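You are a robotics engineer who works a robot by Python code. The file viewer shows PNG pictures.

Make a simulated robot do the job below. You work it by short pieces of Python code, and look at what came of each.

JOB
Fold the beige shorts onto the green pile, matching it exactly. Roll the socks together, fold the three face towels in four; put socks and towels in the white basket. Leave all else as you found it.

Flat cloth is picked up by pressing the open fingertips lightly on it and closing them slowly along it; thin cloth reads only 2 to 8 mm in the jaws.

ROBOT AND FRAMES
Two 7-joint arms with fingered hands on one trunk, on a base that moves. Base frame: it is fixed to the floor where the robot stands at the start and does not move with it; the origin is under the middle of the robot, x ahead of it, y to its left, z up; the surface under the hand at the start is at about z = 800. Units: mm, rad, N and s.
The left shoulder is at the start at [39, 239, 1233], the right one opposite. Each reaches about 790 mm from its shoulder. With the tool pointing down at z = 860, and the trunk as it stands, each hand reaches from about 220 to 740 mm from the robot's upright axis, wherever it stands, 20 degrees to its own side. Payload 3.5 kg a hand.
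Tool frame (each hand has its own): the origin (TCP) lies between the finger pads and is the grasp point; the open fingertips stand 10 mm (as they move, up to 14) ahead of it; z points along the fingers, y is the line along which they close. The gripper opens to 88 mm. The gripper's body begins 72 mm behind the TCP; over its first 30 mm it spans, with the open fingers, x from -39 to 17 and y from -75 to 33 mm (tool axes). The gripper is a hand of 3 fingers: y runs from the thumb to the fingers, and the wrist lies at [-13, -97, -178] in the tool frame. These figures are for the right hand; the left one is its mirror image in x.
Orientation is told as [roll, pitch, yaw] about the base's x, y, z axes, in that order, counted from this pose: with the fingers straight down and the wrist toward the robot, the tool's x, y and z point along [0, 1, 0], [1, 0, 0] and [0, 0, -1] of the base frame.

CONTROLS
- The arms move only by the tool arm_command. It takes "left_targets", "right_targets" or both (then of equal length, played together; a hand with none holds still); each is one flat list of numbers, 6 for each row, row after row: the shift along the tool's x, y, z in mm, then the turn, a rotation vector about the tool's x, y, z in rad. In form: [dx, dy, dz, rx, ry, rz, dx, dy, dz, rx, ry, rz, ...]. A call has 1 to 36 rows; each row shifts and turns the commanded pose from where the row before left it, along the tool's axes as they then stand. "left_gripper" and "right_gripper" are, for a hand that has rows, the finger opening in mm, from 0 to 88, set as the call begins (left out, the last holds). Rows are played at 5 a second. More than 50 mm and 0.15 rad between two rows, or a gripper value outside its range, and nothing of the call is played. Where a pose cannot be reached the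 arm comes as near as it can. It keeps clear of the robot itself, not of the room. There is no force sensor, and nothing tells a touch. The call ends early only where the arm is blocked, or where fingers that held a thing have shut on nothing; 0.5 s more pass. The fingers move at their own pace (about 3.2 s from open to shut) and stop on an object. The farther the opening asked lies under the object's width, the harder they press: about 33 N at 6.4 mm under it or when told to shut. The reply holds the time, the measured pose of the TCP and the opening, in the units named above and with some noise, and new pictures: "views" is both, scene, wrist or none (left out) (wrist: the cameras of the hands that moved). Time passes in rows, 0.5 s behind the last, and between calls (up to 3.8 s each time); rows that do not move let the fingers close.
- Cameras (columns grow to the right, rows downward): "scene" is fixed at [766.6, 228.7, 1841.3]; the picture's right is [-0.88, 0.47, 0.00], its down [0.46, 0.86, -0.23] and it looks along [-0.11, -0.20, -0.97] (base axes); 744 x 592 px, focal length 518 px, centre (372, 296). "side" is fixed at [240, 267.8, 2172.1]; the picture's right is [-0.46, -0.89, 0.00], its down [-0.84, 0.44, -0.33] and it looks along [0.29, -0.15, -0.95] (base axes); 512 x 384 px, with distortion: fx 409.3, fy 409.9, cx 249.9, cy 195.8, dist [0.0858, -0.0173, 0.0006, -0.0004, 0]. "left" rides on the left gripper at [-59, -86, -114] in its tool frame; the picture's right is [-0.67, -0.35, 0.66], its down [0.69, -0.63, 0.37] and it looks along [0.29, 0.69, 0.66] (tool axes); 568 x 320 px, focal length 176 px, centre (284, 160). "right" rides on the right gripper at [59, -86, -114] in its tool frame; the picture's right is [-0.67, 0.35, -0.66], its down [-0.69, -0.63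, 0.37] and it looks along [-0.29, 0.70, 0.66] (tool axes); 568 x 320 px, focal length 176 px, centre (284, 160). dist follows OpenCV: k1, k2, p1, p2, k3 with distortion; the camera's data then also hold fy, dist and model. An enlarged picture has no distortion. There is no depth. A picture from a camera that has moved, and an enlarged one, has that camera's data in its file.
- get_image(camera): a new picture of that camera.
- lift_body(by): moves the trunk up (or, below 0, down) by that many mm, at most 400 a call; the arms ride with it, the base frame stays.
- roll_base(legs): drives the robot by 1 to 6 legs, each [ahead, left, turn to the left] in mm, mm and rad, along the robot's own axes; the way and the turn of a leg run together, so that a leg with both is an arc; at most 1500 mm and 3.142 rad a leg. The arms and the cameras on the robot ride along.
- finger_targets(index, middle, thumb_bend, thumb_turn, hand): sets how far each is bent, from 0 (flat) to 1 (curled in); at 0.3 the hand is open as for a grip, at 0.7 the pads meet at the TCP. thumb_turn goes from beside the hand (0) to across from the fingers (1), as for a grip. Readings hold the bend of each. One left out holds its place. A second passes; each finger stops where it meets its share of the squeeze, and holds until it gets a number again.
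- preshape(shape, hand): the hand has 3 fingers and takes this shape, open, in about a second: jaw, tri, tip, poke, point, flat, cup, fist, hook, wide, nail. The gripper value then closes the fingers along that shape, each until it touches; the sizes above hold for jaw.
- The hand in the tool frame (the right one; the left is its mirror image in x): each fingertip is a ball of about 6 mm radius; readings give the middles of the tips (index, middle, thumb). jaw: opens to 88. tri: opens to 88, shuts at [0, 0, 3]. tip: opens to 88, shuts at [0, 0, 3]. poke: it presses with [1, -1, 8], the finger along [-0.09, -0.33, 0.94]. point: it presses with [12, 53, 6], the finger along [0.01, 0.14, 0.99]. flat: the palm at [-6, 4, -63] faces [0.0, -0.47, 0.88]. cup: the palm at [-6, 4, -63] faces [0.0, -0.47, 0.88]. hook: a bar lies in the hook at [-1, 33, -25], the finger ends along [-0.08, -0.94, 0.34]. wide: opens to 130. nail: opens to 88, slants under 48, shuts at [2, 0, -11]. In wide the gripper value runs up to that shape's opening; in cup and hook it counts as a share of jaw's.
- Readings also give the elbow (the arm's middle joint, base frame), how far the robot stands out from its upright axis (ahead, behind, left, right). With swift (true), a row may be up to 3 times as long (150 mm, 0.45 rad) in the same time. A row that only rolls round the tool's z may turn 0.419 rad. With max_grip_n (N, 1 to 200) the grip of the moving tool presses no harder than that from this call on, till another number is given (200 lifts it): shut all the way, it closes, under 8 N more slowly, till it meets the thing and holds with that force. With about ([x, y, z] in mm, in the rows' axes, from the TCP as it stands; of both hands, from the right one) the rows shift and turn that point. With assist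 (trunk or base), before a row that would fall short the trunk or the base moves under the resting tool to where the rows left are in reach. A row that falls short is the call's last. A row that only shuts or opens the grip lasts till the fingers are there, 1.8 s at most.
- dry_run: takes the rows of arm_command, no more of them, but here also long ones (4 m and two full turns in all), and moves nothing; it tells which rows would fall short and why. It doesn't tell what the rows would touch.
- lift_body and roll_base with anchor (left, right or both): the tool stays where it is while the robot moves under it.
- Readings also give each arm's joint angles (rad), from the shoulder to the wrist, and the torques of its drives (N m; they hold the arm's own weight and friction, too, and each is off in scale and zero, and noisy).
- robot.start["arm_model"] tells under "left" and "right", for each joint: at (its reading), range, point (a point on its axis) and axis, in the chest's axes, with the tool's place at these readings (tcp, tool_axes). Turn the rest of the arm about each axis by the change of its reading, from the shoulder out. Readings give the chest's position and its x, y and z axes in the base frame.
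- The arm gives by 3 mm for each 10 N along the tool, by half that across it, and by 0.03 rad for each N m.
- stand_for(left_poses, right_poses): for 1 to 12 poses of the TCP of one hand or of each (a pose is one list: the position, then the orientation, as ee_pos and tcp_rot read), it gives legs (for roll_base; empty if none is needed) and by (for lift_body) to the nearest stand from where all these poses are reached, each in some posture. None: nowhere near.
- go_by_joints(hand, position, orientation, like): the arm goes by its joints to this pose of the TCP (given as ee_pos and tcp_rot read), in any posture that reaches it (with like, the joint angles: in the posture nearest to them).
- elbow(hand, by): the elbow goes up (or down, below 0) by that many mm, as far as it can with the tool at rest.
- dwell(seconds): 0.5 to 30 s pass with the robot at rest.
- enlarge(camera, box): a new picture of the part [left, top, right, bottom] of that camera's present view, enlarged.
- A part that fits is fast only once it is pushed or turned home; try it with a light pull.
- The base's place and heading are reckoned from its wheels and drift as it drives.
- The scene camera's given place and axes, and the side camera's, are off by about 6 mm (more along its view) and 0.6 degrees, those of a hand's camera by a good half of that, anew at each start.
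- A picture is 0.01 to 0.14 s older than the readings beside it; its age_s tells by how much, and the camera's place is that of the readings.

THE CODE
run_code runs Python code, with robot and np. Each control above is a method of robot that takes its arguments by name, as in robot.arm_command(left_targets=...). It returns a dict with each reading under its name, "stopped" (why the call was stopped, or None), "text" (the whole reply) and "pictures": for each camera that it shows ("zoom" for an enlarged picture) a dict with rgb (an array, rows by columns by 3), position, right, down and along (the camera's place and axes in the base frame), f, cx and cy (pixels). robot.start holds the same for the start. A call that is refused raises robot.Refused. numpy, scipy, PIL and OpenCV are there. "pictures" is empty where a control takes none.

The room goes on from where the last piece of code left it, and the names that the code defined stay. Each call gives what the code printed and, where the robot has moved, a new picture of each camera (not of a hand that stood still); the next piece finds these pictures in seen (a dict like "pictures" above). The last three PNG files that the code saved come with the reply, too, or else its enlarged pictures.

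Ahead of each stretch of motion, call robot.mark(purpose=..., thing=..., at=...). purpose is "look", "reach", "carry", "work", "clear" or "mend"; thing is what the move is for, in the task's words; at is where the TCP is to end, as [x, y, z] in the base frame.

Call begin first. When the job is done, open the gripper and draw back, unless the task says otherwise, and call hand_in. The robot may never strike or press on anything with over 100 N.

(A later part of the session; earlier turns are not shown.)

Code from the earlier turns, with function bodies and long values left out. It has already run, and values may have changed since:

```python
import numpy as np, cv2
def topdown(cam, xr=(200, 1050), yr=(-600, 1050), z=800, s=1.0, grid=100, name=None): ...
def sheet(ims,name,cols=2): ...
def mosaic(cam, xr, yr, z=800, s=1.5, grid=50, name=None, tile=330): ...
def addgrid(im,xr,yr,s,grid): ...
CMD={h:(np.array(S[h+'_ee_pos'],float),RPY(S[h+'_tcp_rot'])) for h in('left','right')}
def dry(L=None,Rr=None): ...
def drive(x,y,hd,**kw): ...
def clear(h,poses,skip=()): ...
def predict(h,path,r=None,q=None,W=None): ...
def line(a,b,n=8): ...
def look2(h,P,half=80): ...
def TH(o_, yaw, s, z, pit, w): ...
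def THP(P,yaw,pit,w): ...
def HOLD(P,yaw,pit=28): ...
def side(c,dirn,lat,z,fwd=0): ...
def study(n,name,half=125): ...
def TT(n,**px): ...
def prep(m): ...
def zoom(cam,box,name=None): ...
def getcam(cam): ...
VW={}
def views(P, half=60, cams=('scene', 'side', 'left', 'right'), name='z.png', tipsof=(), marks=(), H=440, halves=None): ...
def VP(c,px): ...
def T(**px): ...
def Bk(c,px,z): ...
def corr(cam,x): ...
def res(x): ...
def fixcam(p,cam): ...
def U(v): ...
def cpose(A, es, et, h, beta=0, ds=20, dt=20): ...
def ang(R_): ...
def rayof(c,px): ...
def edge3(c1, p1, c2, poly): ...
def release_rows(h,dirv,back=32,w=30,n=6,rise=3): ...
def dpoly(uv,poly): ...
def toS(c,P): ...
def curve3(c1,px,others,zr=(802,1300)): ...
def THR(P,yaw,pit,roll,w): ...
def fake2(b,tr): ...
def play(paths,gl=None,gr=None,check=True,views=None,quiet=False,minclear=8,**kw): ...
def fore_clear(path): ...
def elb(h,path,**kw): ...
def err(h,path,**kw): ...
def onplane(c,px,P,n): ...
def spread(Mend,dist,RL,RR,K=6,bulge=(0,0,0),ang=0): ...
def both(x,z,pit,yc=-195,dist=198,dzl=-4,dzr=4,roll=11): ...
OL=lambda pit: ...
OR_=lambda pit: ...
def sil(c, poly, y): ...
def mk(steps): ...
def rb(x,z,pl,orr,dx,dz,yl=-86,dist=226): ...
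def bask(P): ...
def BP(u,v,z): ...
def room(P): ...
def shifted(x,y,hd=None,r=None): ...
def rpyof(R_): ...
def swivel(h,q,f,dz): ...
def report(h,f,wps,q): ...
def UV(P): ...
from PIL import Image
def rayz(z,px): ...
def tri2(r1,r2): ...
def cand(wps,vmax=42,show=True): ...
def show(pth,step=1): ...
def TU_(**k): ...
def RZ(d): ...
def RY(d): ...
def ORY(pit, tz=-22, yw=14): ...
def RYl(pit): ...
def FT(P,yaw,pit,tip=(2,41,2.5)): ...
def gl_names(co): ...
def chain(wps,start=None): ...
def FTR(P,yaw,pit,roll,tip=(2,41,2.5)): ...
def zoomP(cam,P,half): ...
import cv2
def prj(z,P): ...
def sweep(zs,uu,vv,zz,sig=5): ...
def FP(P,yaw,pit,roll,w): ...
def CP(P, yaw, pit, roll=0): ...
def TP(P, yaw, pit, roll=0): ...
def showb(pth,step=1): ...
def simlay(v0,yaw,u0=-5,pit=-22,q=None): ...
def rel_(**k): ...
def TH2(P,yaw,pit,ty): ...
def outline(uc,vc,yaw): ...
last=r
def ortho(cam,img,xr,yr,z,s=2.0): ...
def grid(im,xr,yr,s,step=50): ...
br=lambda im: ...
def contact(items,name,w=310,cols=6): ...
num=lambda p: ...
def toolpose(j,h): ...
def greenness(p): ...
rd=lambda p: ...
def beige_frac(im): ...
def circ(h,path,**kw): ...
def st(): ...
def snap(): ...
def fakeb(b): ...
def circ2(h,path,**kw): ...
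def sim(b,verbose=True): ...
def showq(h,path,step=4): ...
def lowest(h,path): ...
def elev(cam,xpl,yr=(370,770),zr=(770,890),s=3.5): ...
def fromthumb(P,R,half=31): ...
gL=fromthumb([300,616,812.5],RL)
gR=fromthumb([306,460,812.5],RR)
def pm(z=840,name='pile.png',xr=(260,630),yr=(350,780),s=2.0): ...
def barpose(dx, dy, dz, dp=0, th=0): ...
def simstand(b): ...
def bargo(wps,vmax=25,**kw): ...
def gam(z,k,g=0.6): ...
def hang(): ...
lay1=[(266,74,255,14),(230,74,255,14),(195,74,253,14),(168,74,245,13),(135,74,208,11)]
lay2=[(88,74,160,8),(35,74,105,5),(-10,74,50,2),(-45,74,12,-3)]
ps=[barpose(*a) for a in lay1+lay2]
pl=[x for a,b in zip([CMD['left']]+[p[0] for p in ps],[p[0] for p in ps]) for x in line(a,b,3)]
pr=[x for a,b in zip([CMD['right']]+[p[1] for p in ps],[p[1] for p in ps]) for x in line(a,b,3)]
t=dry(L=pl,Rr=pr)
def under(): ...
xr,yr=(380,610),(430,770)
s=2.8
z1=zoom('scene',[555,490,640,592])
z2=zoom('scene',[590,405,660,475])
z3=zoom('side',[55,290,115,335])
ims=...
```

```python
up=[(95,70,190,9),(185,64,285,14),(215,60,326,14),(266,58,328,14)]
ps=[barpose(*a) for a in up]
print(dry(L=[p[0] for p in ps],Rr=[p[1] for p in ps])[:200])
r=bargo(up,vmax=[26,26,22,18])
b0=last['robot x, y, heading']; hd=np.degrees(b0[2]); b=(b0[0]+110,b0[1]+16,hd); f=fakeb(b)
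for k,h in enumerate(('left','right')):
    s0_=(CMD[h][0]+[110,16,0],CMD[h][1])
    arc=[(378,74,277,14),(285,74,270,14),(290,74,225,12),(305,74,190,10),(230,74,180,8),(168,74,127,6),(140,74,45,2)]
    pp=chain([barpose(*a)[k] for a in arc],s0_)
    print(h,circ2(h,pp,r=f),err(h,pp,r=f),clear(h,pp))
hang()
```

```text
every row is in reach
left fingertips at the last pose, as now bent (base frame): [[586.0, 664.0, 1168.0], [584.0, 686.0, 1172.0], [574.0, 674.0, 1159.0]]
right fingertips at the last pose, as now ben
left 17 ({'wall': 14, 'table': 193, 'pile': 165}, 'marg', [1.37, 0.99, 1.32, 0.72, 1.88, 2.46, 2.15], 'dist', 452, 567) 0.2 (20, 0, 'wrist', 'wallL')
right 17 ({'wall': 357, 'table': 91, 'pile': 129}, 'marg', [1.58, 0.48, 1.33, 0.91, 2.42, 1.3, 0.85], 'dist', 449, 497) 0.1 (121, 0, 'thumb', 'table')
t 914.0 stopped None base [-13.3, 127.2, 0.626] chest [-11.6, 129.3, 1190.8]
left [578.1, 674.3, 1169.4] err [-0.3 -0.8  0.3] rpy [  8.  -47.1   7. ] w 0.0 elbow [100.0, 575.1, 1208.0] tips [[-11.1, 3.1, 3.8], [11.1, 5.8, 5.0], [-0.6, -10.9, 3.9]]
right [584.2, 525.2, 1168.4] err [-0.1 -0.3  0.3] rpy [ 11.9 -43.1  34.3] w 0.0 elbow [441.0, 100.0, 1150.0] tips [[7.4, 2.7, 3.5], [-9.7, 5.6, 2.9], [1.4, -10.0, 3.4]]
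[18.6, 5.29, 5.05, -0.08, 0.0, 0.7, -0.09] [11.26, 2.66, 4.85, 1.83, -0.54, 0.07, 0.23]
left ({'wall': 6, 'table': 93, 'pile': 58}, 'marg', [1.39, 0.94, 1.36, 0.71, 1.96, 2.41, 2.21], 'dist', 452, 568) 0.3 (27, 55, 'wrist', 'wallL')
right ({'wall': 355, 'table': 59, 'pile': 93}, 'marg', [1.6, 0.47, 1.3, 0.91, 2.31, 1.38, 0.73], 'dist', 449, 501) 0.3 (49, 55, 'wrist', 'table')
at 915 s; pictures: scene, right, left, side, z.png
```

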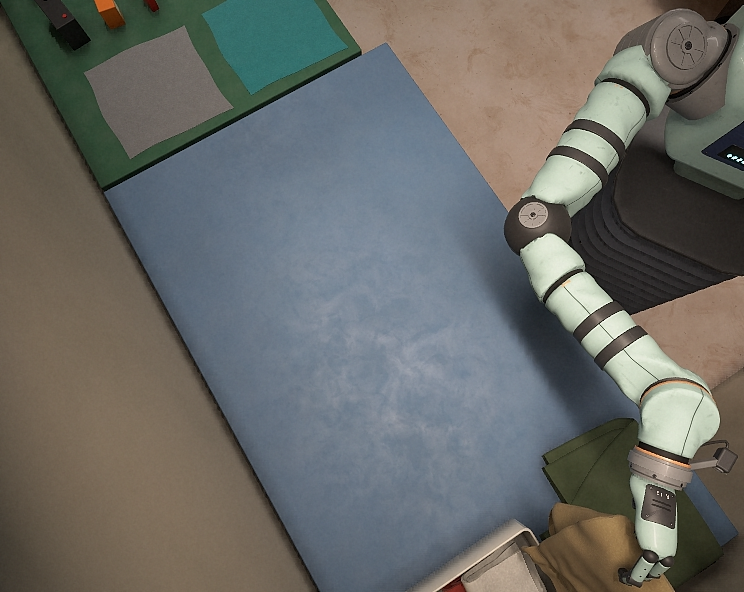

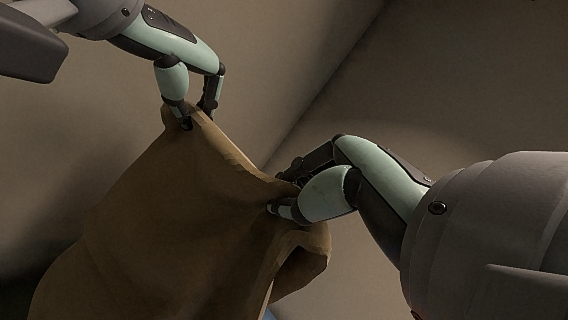

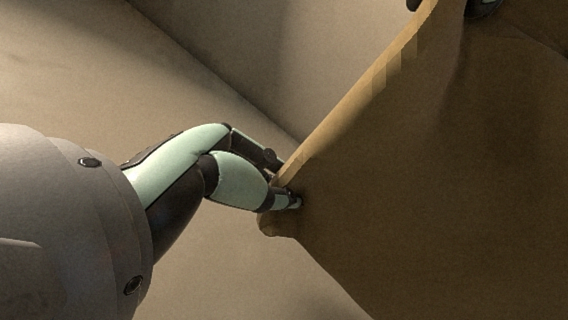

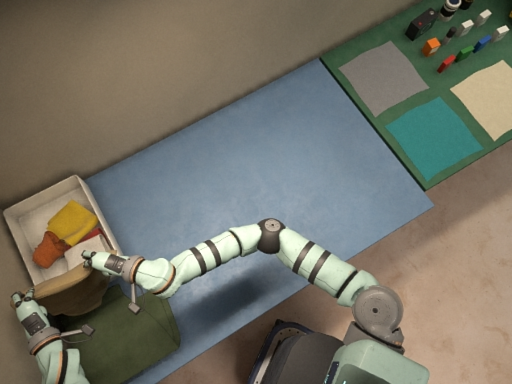

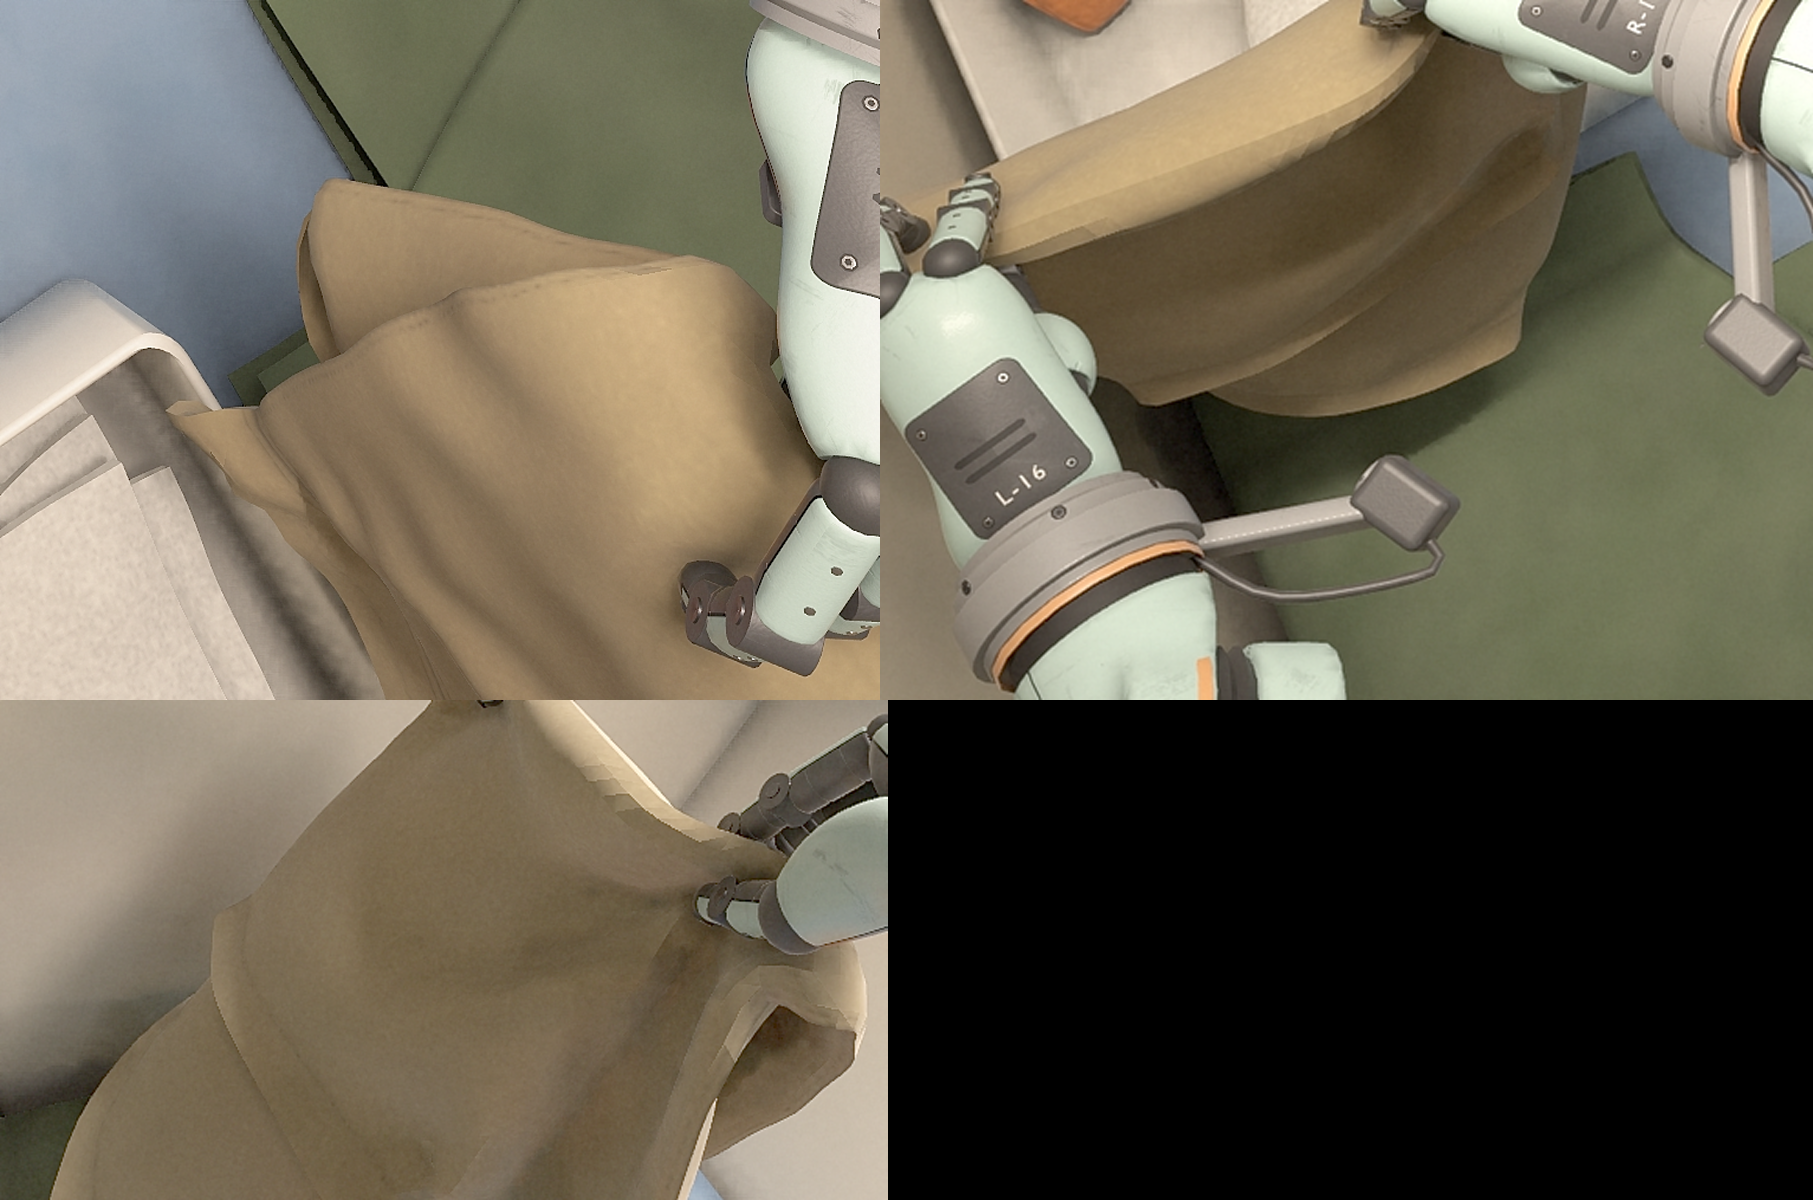

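```python
for z in (880,895,910,930):
    print(z,'side',[Bk('side',p,z)[:2].round().tolist() for p in [(1210,392),(1290,414),(1420,392),(1515,348),(1150,402)]],'right',[Bk('right',p,z)[:2].round().tolist() for p in [(210,985),(110,1072),(55,1190)]])
    print('   scene',[Bk('scene',p,z)[:2].round().tolist() for p in [(170,410),(240,497),(345,605),(385,698)]])
print([BP(0,v,878).round().tolist() for v in (0,125,250)])
print(last['stands out'],last['chest position'],last['trunk travel left (down, up)'])
c=getcam('side'); im=zoom('side',[230,280,430,384]); o=topdown(im,(-50,350),(-150,400),790,2.2,grid=0); Image.fromarray(addgrid(o,(-50,350),(-150,400),2.2,50)).save('z.png')
```

```text
880 side [[568.0, 722.0], [546.0, 697.0], [530.0, 650.0], [529.0, 612.0], [575.0, 744.0]] right [[604.0, 768.0], [562.0, 718.0], [545.0, 665.0]]
   scene [[633.0, 532.0], [628.0, 562.0], [616.0, 602.0], [619.0, 628.0]]
895 side [[564.0, 717.0], [542.0, 692.0], [527.0, 646.0], [525.0, 608.0], [571.0, 738.0]] right [[596.0, 755.0], [556.0, 706.0], [540.0, 656.0]]
   scene [[635.0, 527.0], [630.0, 557.0], [618.0, 596.0], [622.0, 622.0]]
910 side [[560.0, 711.0], [539.0, 687.0], [524.0, 641.0], [522.0, 604.0], [567.0, 732.0]] right [[589.0, 741.0], [550.0, 695.0], [535.0, 647.0]]
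   scene [[638.0, 522.0], [632.0, 552.0], [621.0, 590.0], [624.0, 615.0]]
930 side [[555.0, 704.0], [534.0, 680.0], [519.0, 635.0], [518.0, 598.0], [562.0, 725.0]] right [[578.0, 722.0], [543.0, 679.0], [529.0, 634.0]]
   scene [[640.0, 516.0], [635.0, 545.0], [624.0, 582.0], [627.0, 607.0]]
[[623.0, 511.0, 878.0], [615.0, 636.0, 878.0], [608.0, 761.0, 878.0]]
[820.0, 250.0, 360.0, 360.0] [-11.6, 129.3, 1190.8] [-266.0, 188.0]
at 917 s; pictures: z.png
```

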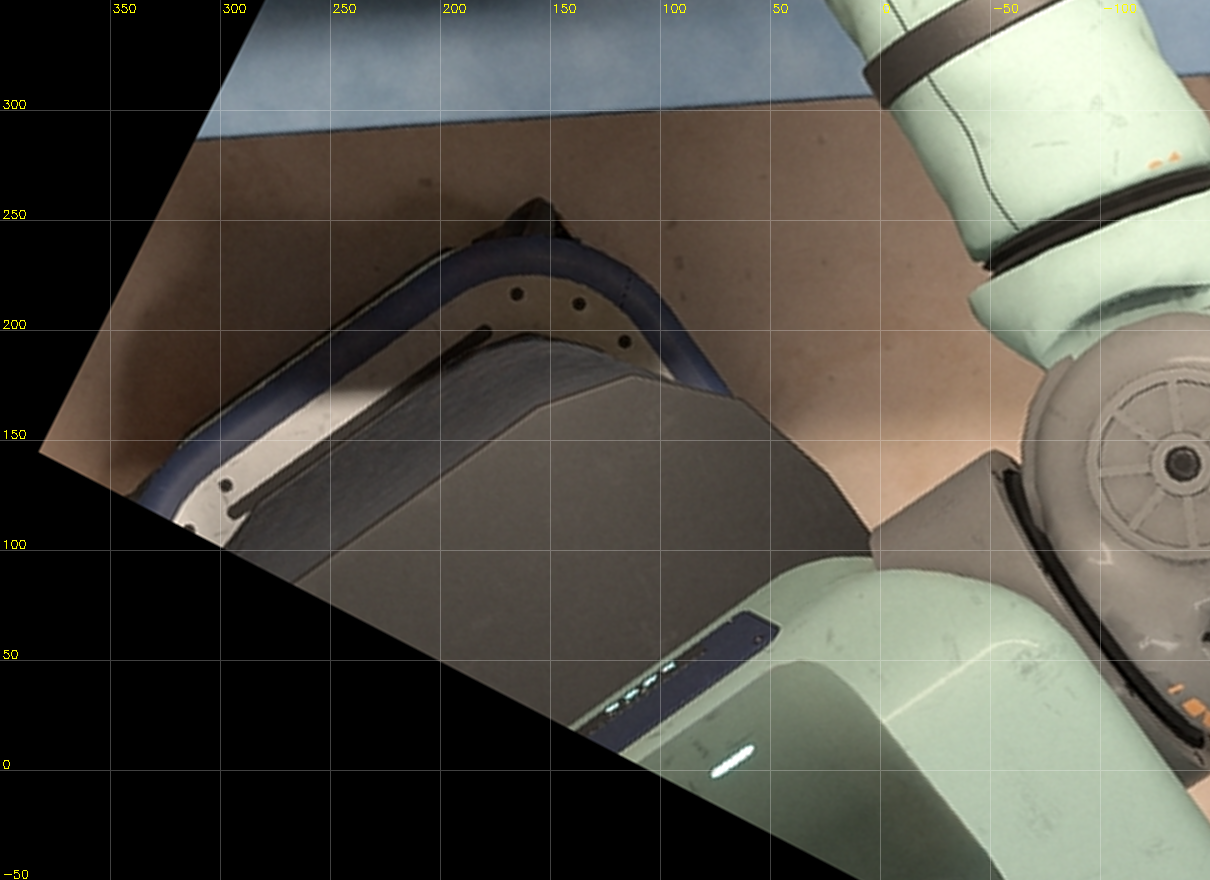

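```python
ps=barpose(294,42,328,14); print(dry(L=[ps[0]],Rr=[ps[1]])[:120])
r=bargo([(294,42,328,14)],vmax=14)
b0=last['robot x, y, heading']
r=drive(b0[0]+84,b0[1]+32,np.degrees(b0[2])); print(r['stopped'],CMD['left'][0]-gL,CMD['right'][0]-gR)
hang()
```

```text
every row is in reach
left fingertips at the last pose, as now bent (base frame): [[614.0, 648.0, 1168.0], [612.0, 670.0
left 5 ({'wall': 86, 'table': 296, 'pile': 255}, 'marg', [1.21, 0.86, 0.88, 0.5, 1.48, 2.67, 2.38], 'dist', 566, 581) 0.1 (50, 0, 'wrist', 'wallL')
right 5 ({'wall': 368, 'table': 198, 'pile': 211}, 'marg', [1.59, 0.92, 1.73, 1.17, 2.4, 1.74, 1.48], 'dist', 496, 499) 0.2 (244, 0, 'knuckle', 'wallL')
t 918.8 stopped None base [-13.3, 127.2, 0.626] chest [-11.3, 129.0, 1190.8]
left [607.7, 658.5, 1169.5] err [ 1.3 -0.6  0.4] rpy [  7.9 -47.1   7. ] w 0.0 elbow [135.0, 537.0, 1227.0] tips [[-11.1, 3.1, 3.8], [11.1, 5.8, 5.0], [-0.6, -10.9, 3.9]]
right [612.0, 508.9, 1168.7] err [-0.3 -0.6  0.6] rpy [ 12.  -43.1  34.2] w 0.0 elbow [448.0, 85.0, 1152.0] tips [[7.4, 2.7, 3.5], [-9.7, 5.6, 2.9], [1.4, -10.0, 3.4]]
[19.49, 4.73, 3.92, -1.24, 0.01, 0.74, -0.11] [11.07, 3.1, 4.97, 1.81, -0.59, 0.15, 0.2]
t 920.6 stopped None base [73.0, 157.5, 0.632] chest [76.4, 162.8, 1190.7]
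left [694.3, 693.4, 1168.4] err [0. 0. 0.] rpy [  7.9 -47.    7.2] w 0.0 elbow [220.0, 570.0, 1226.0] tips [[-11.1, 3.1, 3.8], [11.1, 5.8, 5.0], [-0.6, -10.9, 3.9]]
right [698.4, 543.7, 1167.8] err [0. 0. 0.] rpy [ 12.  -43.1  34.4] w 0.0 elbow [534.0, 118.0, 1152.0] tips [[7.4, 2.7, 3.5], [-9.7, 5.6, 2.9], [1.4, -10.0, 3.4]]
None [381.91099998  76.29947687 327.34651462] [380.09418586  76.15198399 327.7030003 ]
at 921 s; pictures: scene, right, left, side, z.png
```

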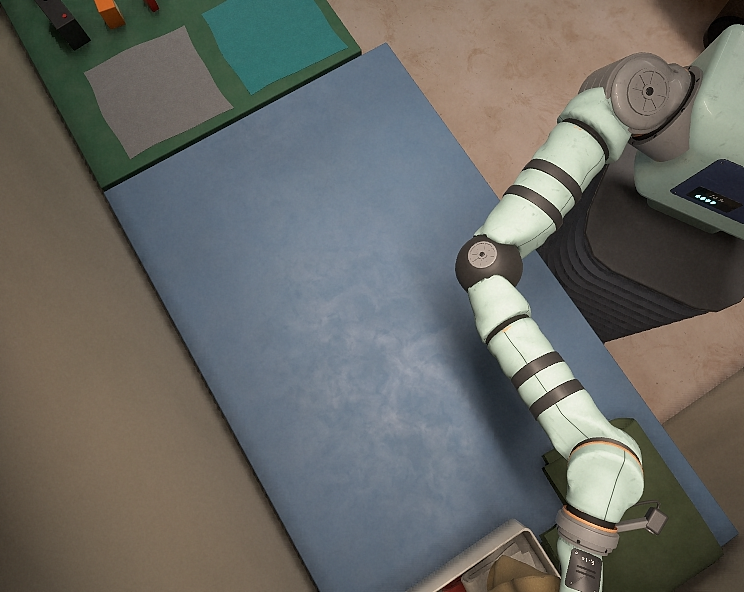

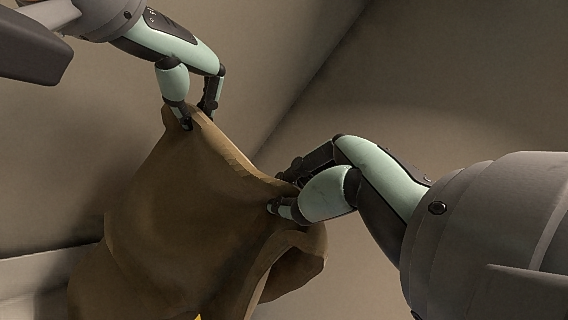

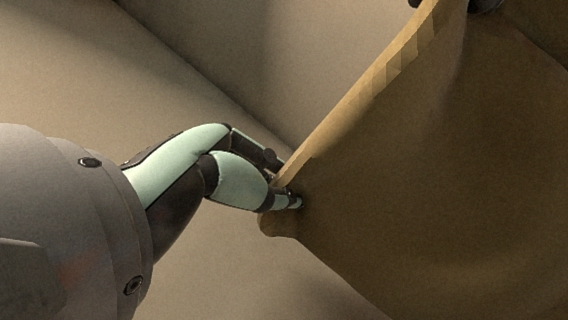

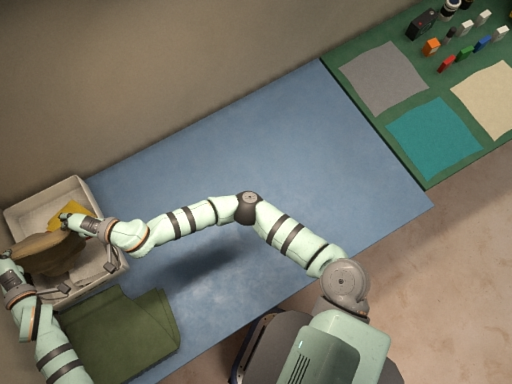

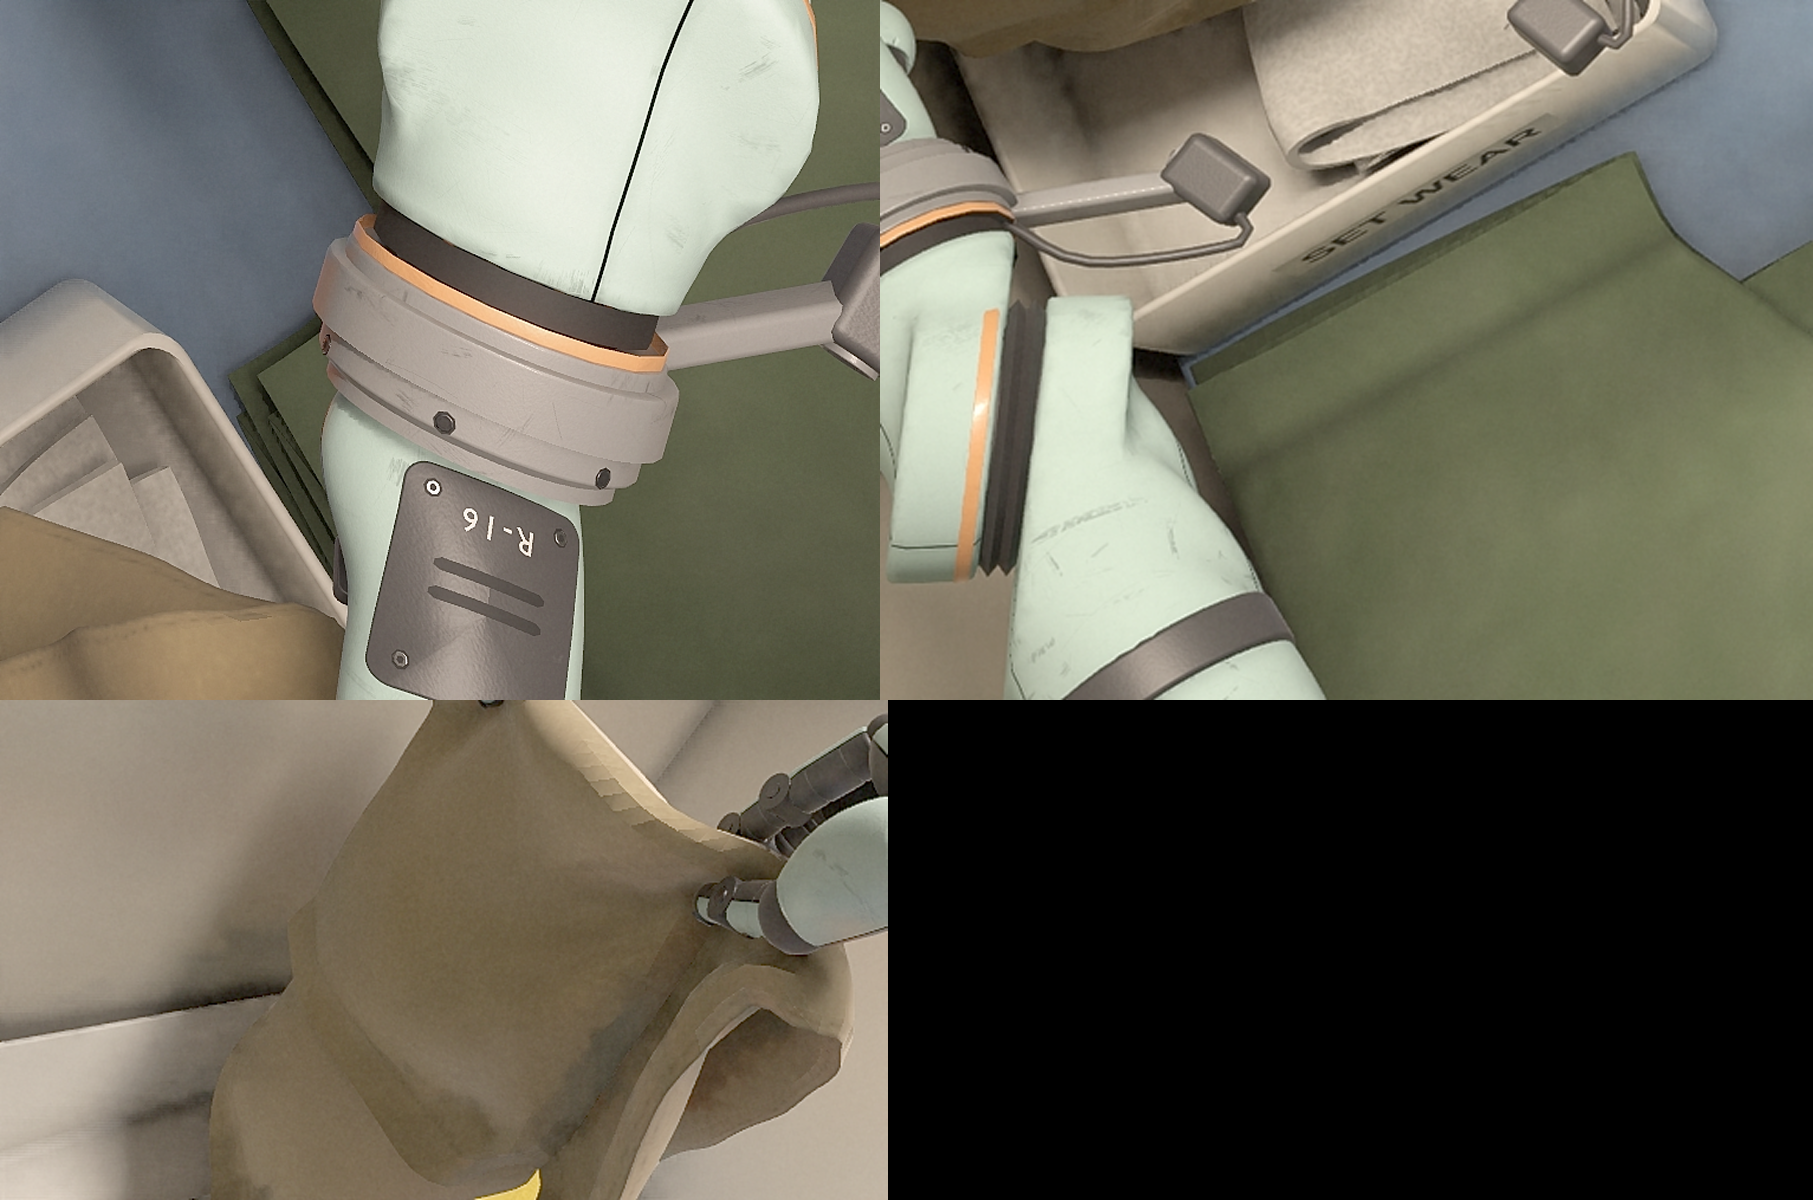

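```python
def hang2(box=(0,215,140,330)):
    z1=zoom('scene',[470,500,600,592]); z2=zoom('side',list(box)); z3=zoom('right',[0,130,340,320])
    a=gam(z1,560/z1['rgb'].shape[0],0.7); b=gam(z2,800/z2['rgb'].shape[0],0.7); c=gam(z3,440/z3['rgb'].shape[0],0.55)
    W=max(a.shape[1],c.shape[1]); o=np.zeros((1000,W+b.shape[1],3),np.uint8); o[:560,:a.shape[1]]=a[:560]; o[:800,W:]=b[:800]; o[560:,:c.shape[1]]=c[:440]
    VW.clear(); VW['scene']=(z1,560/z1['rgb'].shape[0],0,0); VW['side']=(z2,800/z2['rgb'].shape[0],W,0); VW['right']=(z3,440/z3['rgb'].shape[0],0,560)
    Image.fromarray(o).save('z.png')
hang2()
```

```text
at 925 s; pictures: z.png
```

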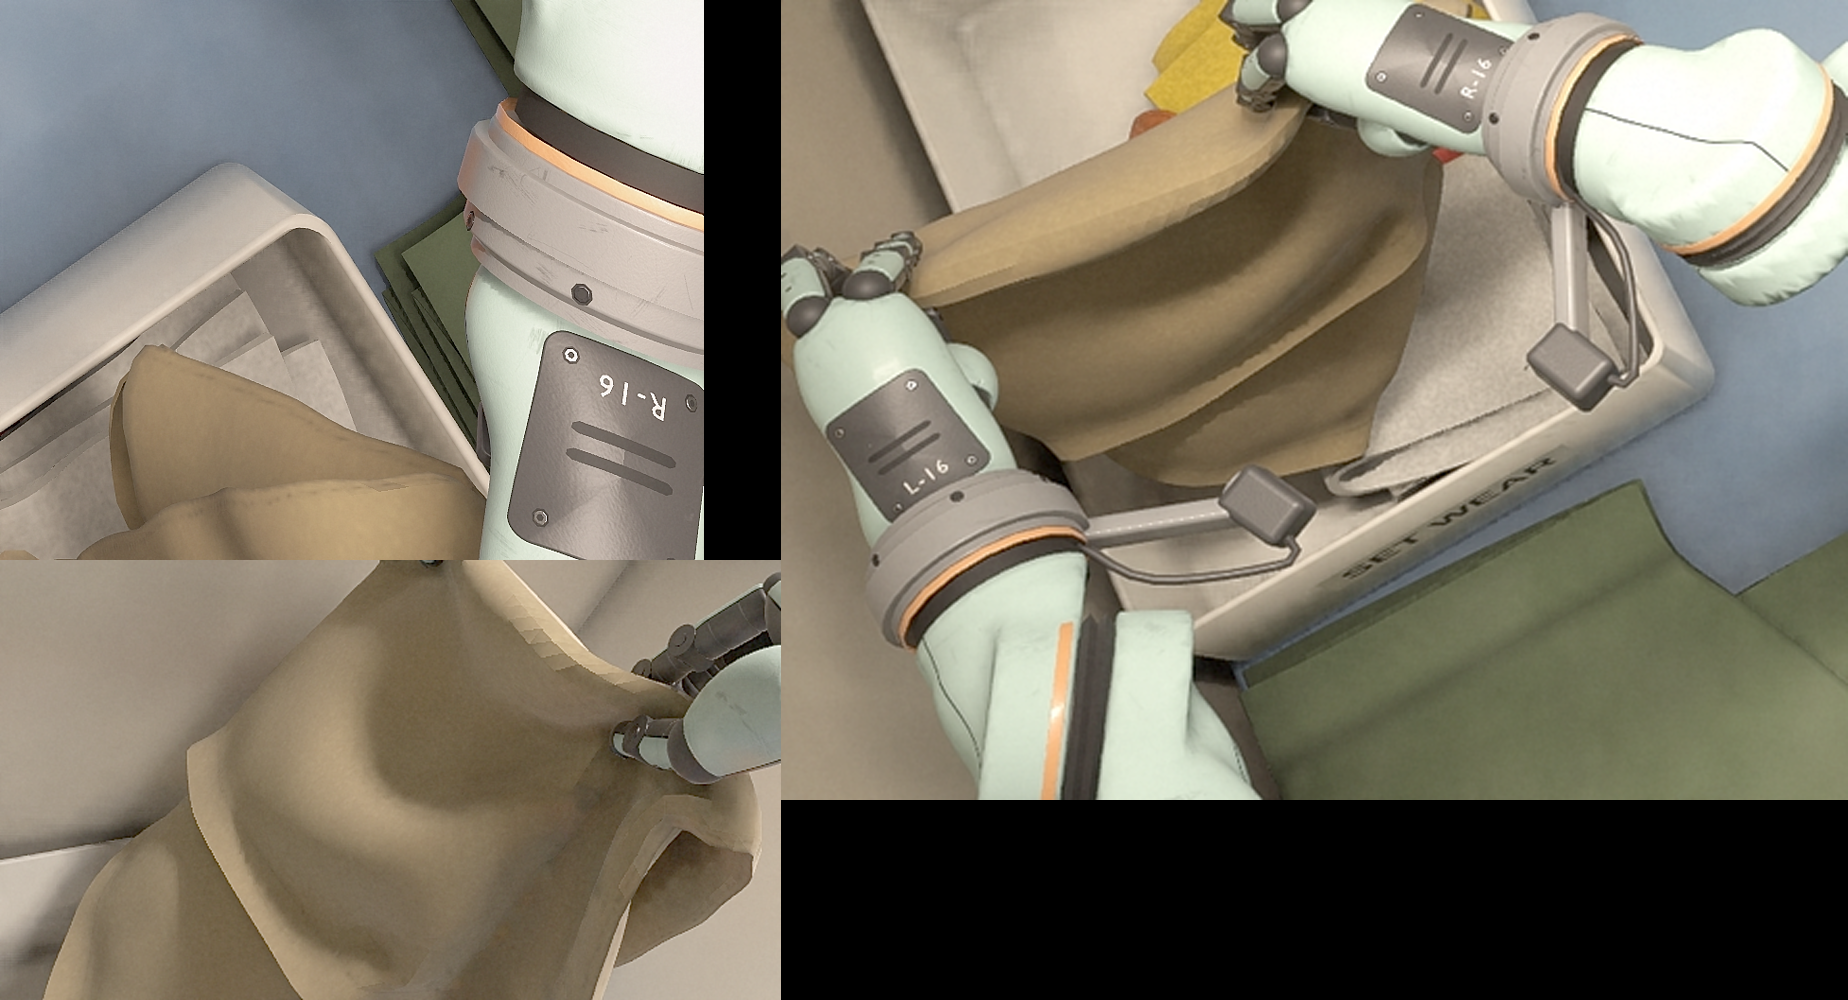

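```python
for z in (880,895,910):
    print(z,'side',[Bk('side',p,z)[:2].round().tolist() for p in [(1110,452),(1190,485),(1365,455)]],'hem',[Bk('side',p,z+55)[:2].round().tolist() for p in [(1065,455),(1200,410),(1350,305),(1440,190)]])
z2=zoom('side',[35,235,105,295]); z3=zoom('right',[0,200,260,320]); z4=zoom('right',[200,200,360,320])
a=gam(z2,850/z2['rgb'].shape[0],0.55); c=gam(z3,400/z3['rgb'].shape[0],0.5); d=gam(z4,450/z4['rgb'].shape[0],0.5)
o=np.zeros((850,a.shape[1]+c.shape[1],3),np.uint8); o[:,:a.shape[1]]=a[:850]; o[:400,a.shape[1]:]=c[:400]; o[400:,a.shape[1]:a.shape[1]+d.shape[1]]=d[:450]
Image.fromarray(o).save('z.png')
```

```text
880 side [[697.0, 746.0], [666.0, 720.0], [643.0, 647.0]] hem [[685.0, 743.0], [677.0, 686.0], [690.0, 614.0], [720.0, 562.0]]
895 side [[691.0, 741.0], [662.0, 714.0], [639.0, 642.0]] hem [[680.0, 737.0], [672.0, 681.0], [685.0, 610.0], [714.0, 558.0]]
910 side [[686.0, 735.0], [657.0, 709.0], [634.0, 638.0]] hem [[674.0, 731.0], [666.0, 676.0], [679.0, 606.0], [708.0, 555.0]]
Traceback (most recent call last):
  File "code474", line 5, in <module>
    o=np.zeros((850,a.shape[1]+c.shape[1],3),np.uint8); o[:,:a.shape[1]]=a[:850]; o[:400,a.shape[1]:]=c[:400]; o[400:,a.shape[1]:a.shape[1]+d.shape[1]]=d[:450]
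                                                                                                               ~^^^^^^^^^^^^^^^^^^^^^^^^^^^^^^^^^^^^^^^
ValueError: could not broadcast input array from shape (450,799,3) into shape (450,710,3)
at 927 s; pictures: 3786_zoom.png, 3787_zoom.png, 3788_zoom.png
```

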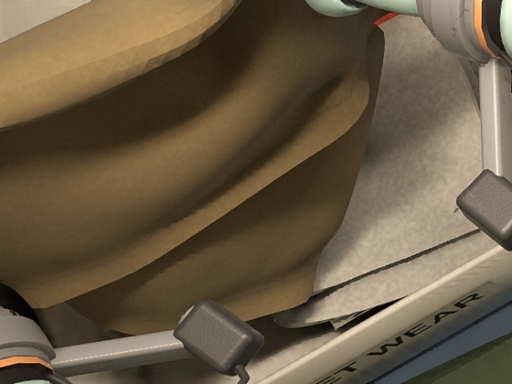

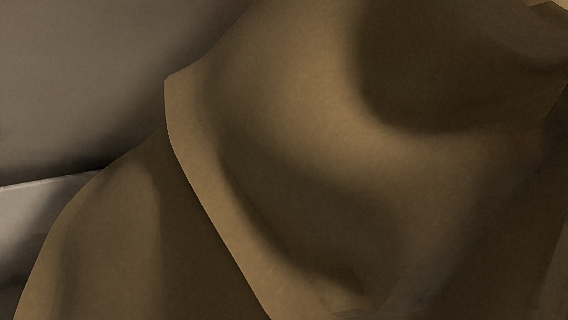

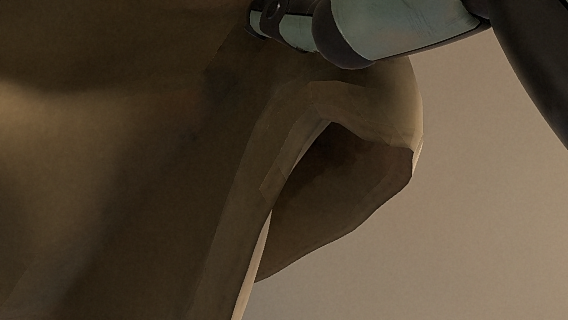

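```python
r=bargo([(380,75,280,14),(340,74,277,14),(298,74,274,14)],vmax=[14,12,12])
hang(); pm(878,xr=(400,760),yr=(430,800))
```

```text
left 12 ({'wall': 22, 'table': 190, 'pile': 147}, 'marg', [1.22, 0.83, 0.88, 0.49, 1.47, 2.38, 2.35], 'dist', 511, 582) 0.4 (34, 11, 'wrist', 'wallL')
right 12 ({'wall': 346, 'table': 138, 'pile': 158}, 'marg', [1.61, 0.88, 1.72, 0.92, 2.41, 1.54, 1.36], 'dist', 452, 498) 0.4 (227, 6, 'thumb', 'basket')
t 930.4 stopped None base [72.8, 157.4, 0.632] chest [74.0, 162.3, 1190.2]
left [607.6, 690.5, 1115.8] err [-2.8 -0.6  0.7] rpy [  7.9 -47.1   7.2] w 0.0 elbow [129.0, 635.0, 1117.0] tips [[-11.1, 3.1, 3.8], [11.1, 5.8, 5.0], [-0.6, -10.9, 3.9]]
right [615.3, 541.8, 1114.8] err [-1.   0.3  0.7] rpy [ 11.9 -43.1  33.9] w 0.0 elbow [516.0, 120.0, 1092.0] tips [[7.4, 2.7, 3.5], [-9.7, 5.6, 2.9], [1.4, -10.0, 3.4]]
[17.06, 4.4, 6.01, 2.16, -0.19, 0.59, -0.1] [10.37, 1.78, 4.96, 2.87, -0.54, -0.01, 0.23]
at 931 s; pictures: scene, right, left, side, z.png, pile.png
```

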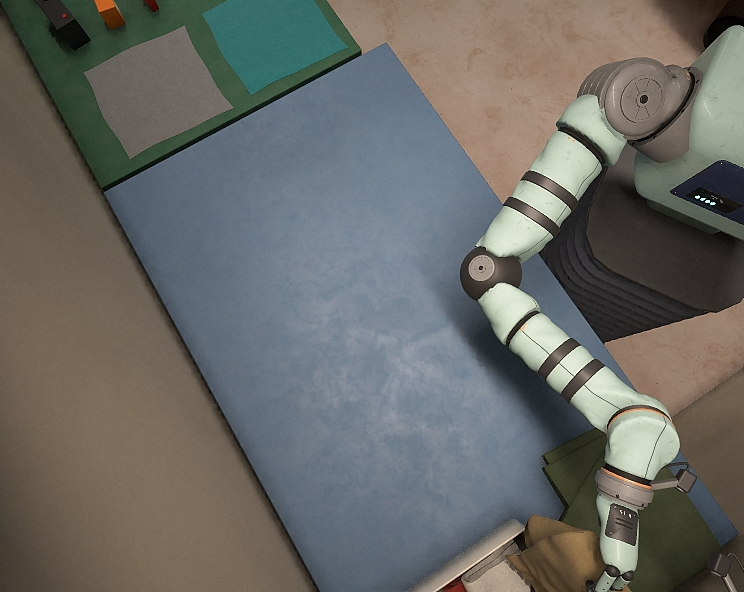

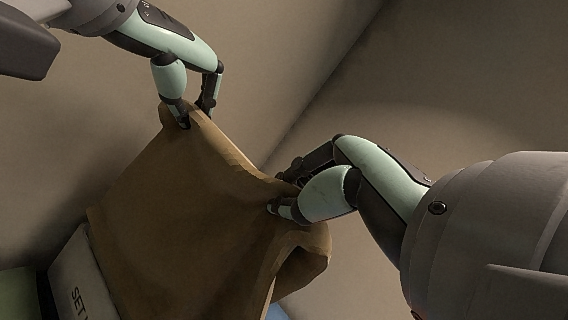

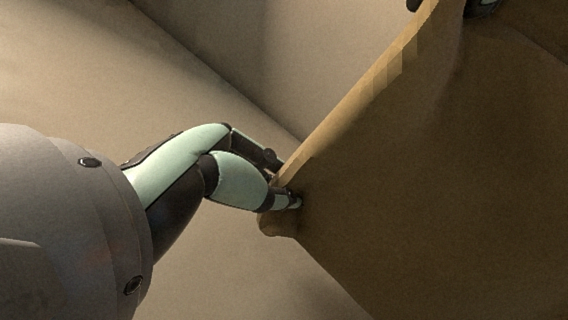

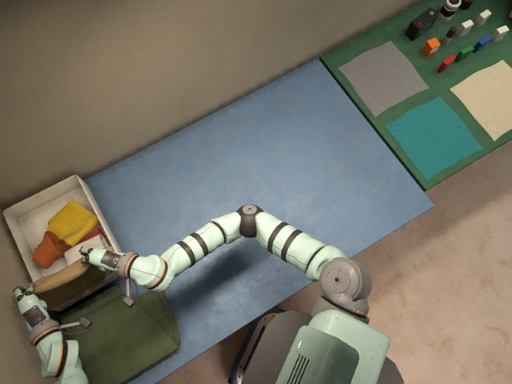

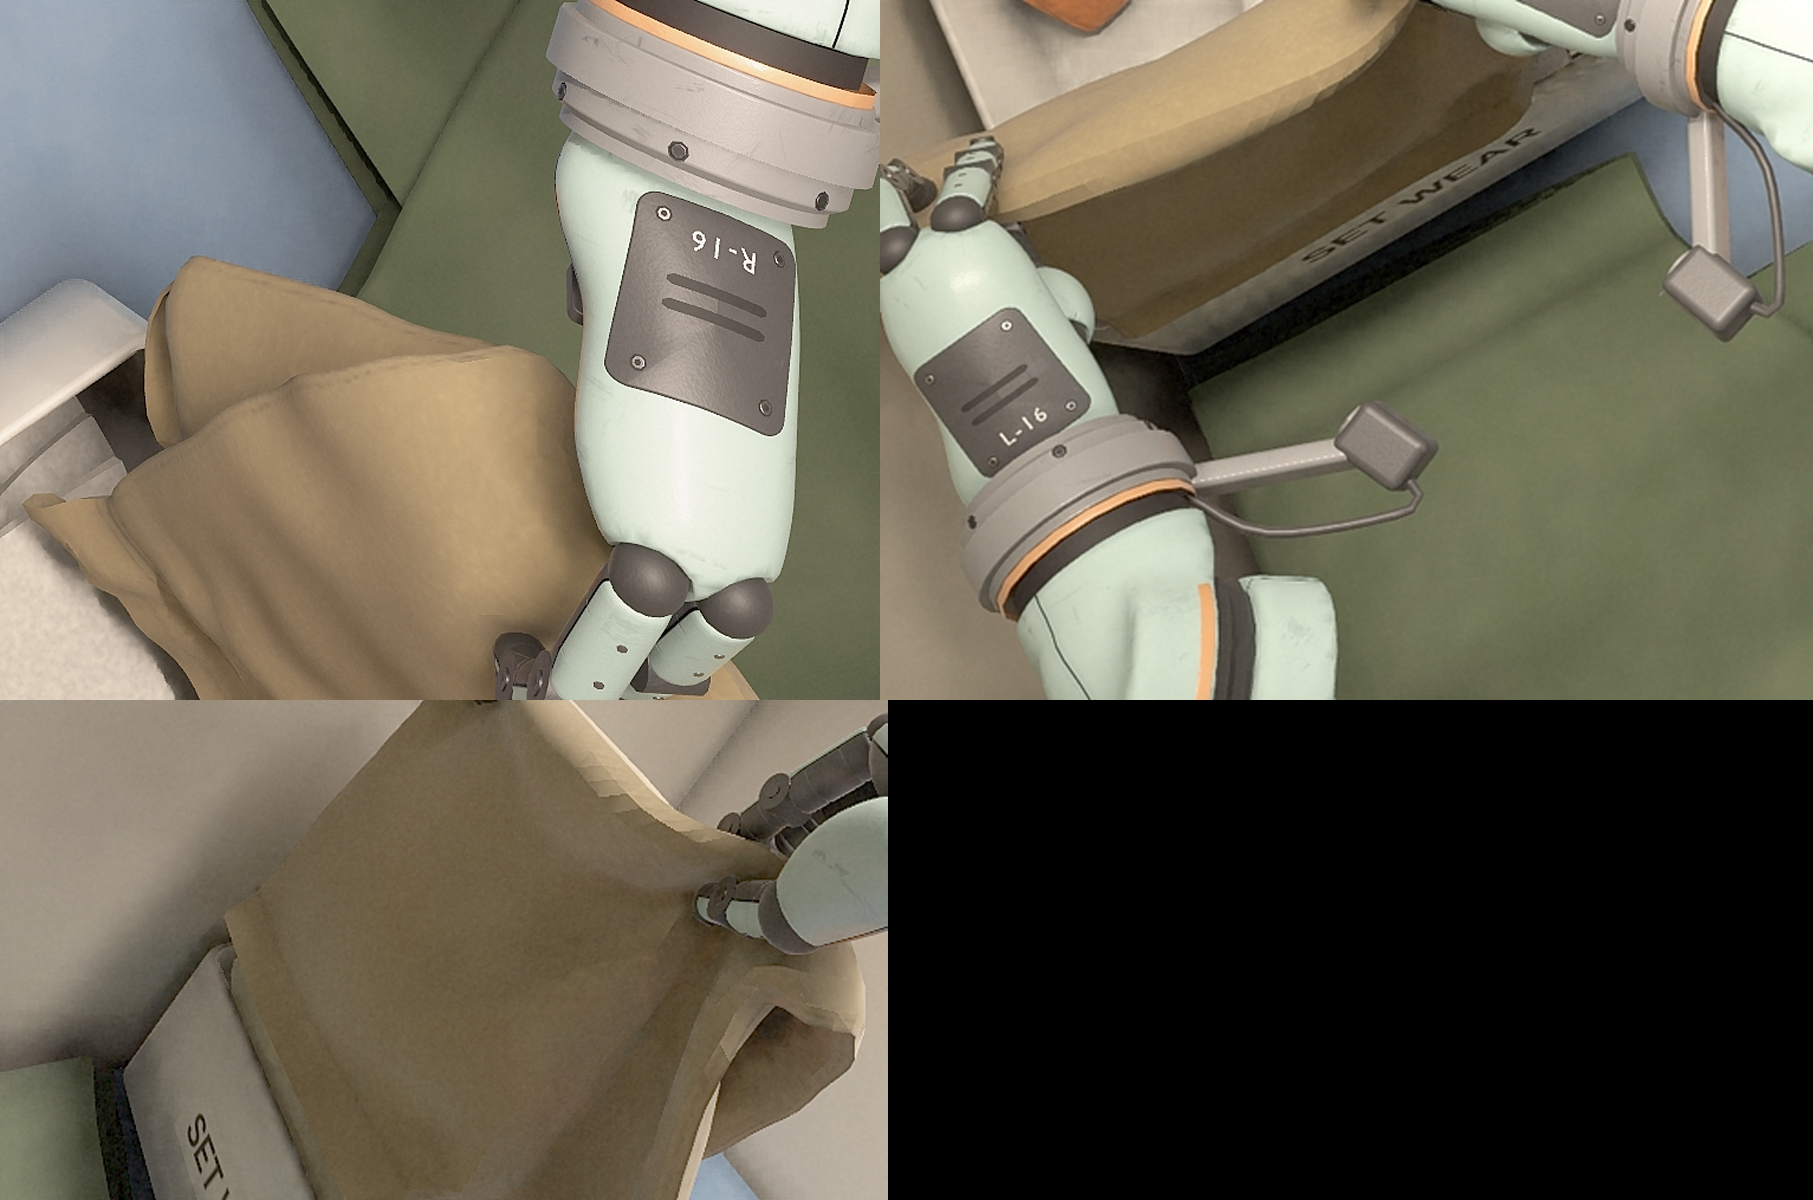

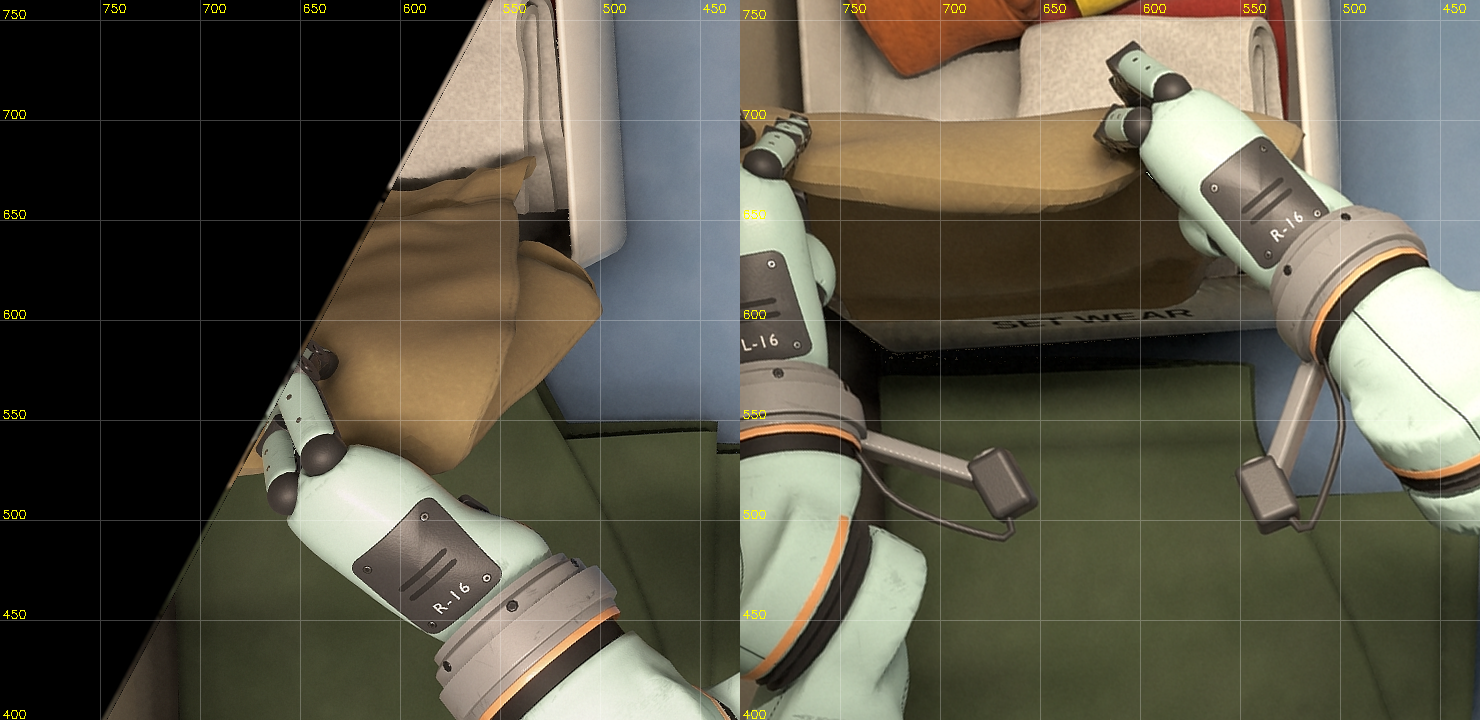

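```python
print(T(right=(225,912),side=(1118,338)))
for z in (890,905,920):
    print(z,[Bk('right',p,z)[:2].round().tolist() for p in [(225,912),(250,1020),(290,1110),(335,1190)]],[Bk('side',p,z)[:2].round().tolist() for p in [(1118,338),(1290,255),(1480,145),(1530,100)]],[Bk('scene',p,z)[:2].round().tolist() for p in [(195,257),(150,335),(165,440)]])
arcs=[(273,74,266,14),(273,74,232,13),(305,74,205,11),(305,74,182,10),(230,74,165,8),(170,74,120,6),(130,74,60,3),(90,74,20,0),(30,74,12,0),(-25,66,16,0)]
for b in [(25,128,36),(30,122,37),(20,132,36)]:
    b0=last['robot x, y, heading']; print(b)
    for k,h in enumerate(('left','right')):
        q=np.array(last[h+'_joint angles'])
        for u in np.linspace(0,1,7)[1:]:
            f=fakeb(np.array([b0[0],b0[1],np.degrees(b0[2])])*(1-u)+np.array(b)*u); q=predict(h,[CMD[h]]*2,r=f,q=q)[-1][0]
        pp=chain([barpose(*a)[k] for a in arcs],CMD[h]); print('  ',h,circ2(h,pp,r=f,q=q),err(h,pp,r=f,q=q))
```

```text
(array([587.9, 724.1, 939.8]), [1.1, 1.1])
890 [[617.0, 780.0], [615.0, 700.0], [620.0, 645.0], [627.0, 602.0]] [[600.0, 743.0], [600.0, 674.0], [605.0, 594.0], [612.0, 570.0]] [[606.0, 497.0], [629.0, 509.0], [640.0, 535.0]]
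905 [[609.0, 763.0], [607.0, 688.0], [612.0, 636.0], [618.0, 596.0]] [[596.0, 738.0], [595.0, 669.0], [601.0, 590.0], [608.0, 566.0]] [[608.0, 492.0], [631.0, 504.0], [642.0, 530.0]]
920 [[600.0, 746.0], [598.0, 675.0], [603.0, 627.0], [609.0, 589.0]] [[592.0, 732.0], [591.0, 664.0], [597.0, 586.0], [604.0, 562.0]] [[611.0, 488.0], [633.0, 500.0], [644.0, 525.0]]
(25, 128, 36)
   left ({'wall': 22, 'table': 119, 'pile': 91}, 'marg', [1.31, 0.75, 1.49, 0.36, 2.04, 2.35, 2.42], 'dist', 473, 587) 0.3
   right ({'wall': 359, 'table': 58, 'pile': 84}, 'marg', [1.67, 0.23, 1.3, 1.05, 2.04, 1.38, 0.67], 'dist', 487, 533) 0.3
(30, 122, 37)
   left ({'wall': 29, 'table': 119, 'pile': 91}, 'marg', [1.39, 0.68, 1.33, 0.18, 1.96, 2.25, 2.39], 'dist', 477, 590) 0.3
   right ({'wall': 360, 'table': 58, 'pile': 83}, 'marg', [1.68, 0.22, 1.3, 1.03, 2.05, 1.36, 0.66], 'dist', 487, 535) 0.3
(20, 132, 36)
   left ({'wall': 18, 'table': 120, 'pile': 92}, 'marg', [1.32, 0.71, 1.48, 0.27, 2.04, 2.35, 2.42], 'dist', 472, 589) 0.3
   right ({'wall': 357, 'table': 58, 'pile': 84}, 'marg', [1.68, 0.25, 1.31, 1.07, 2.02, 1.39, 0.68], 'dist', 486, 530) 0.3
at 931 s; pictures: none, as the robot has not moved
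```

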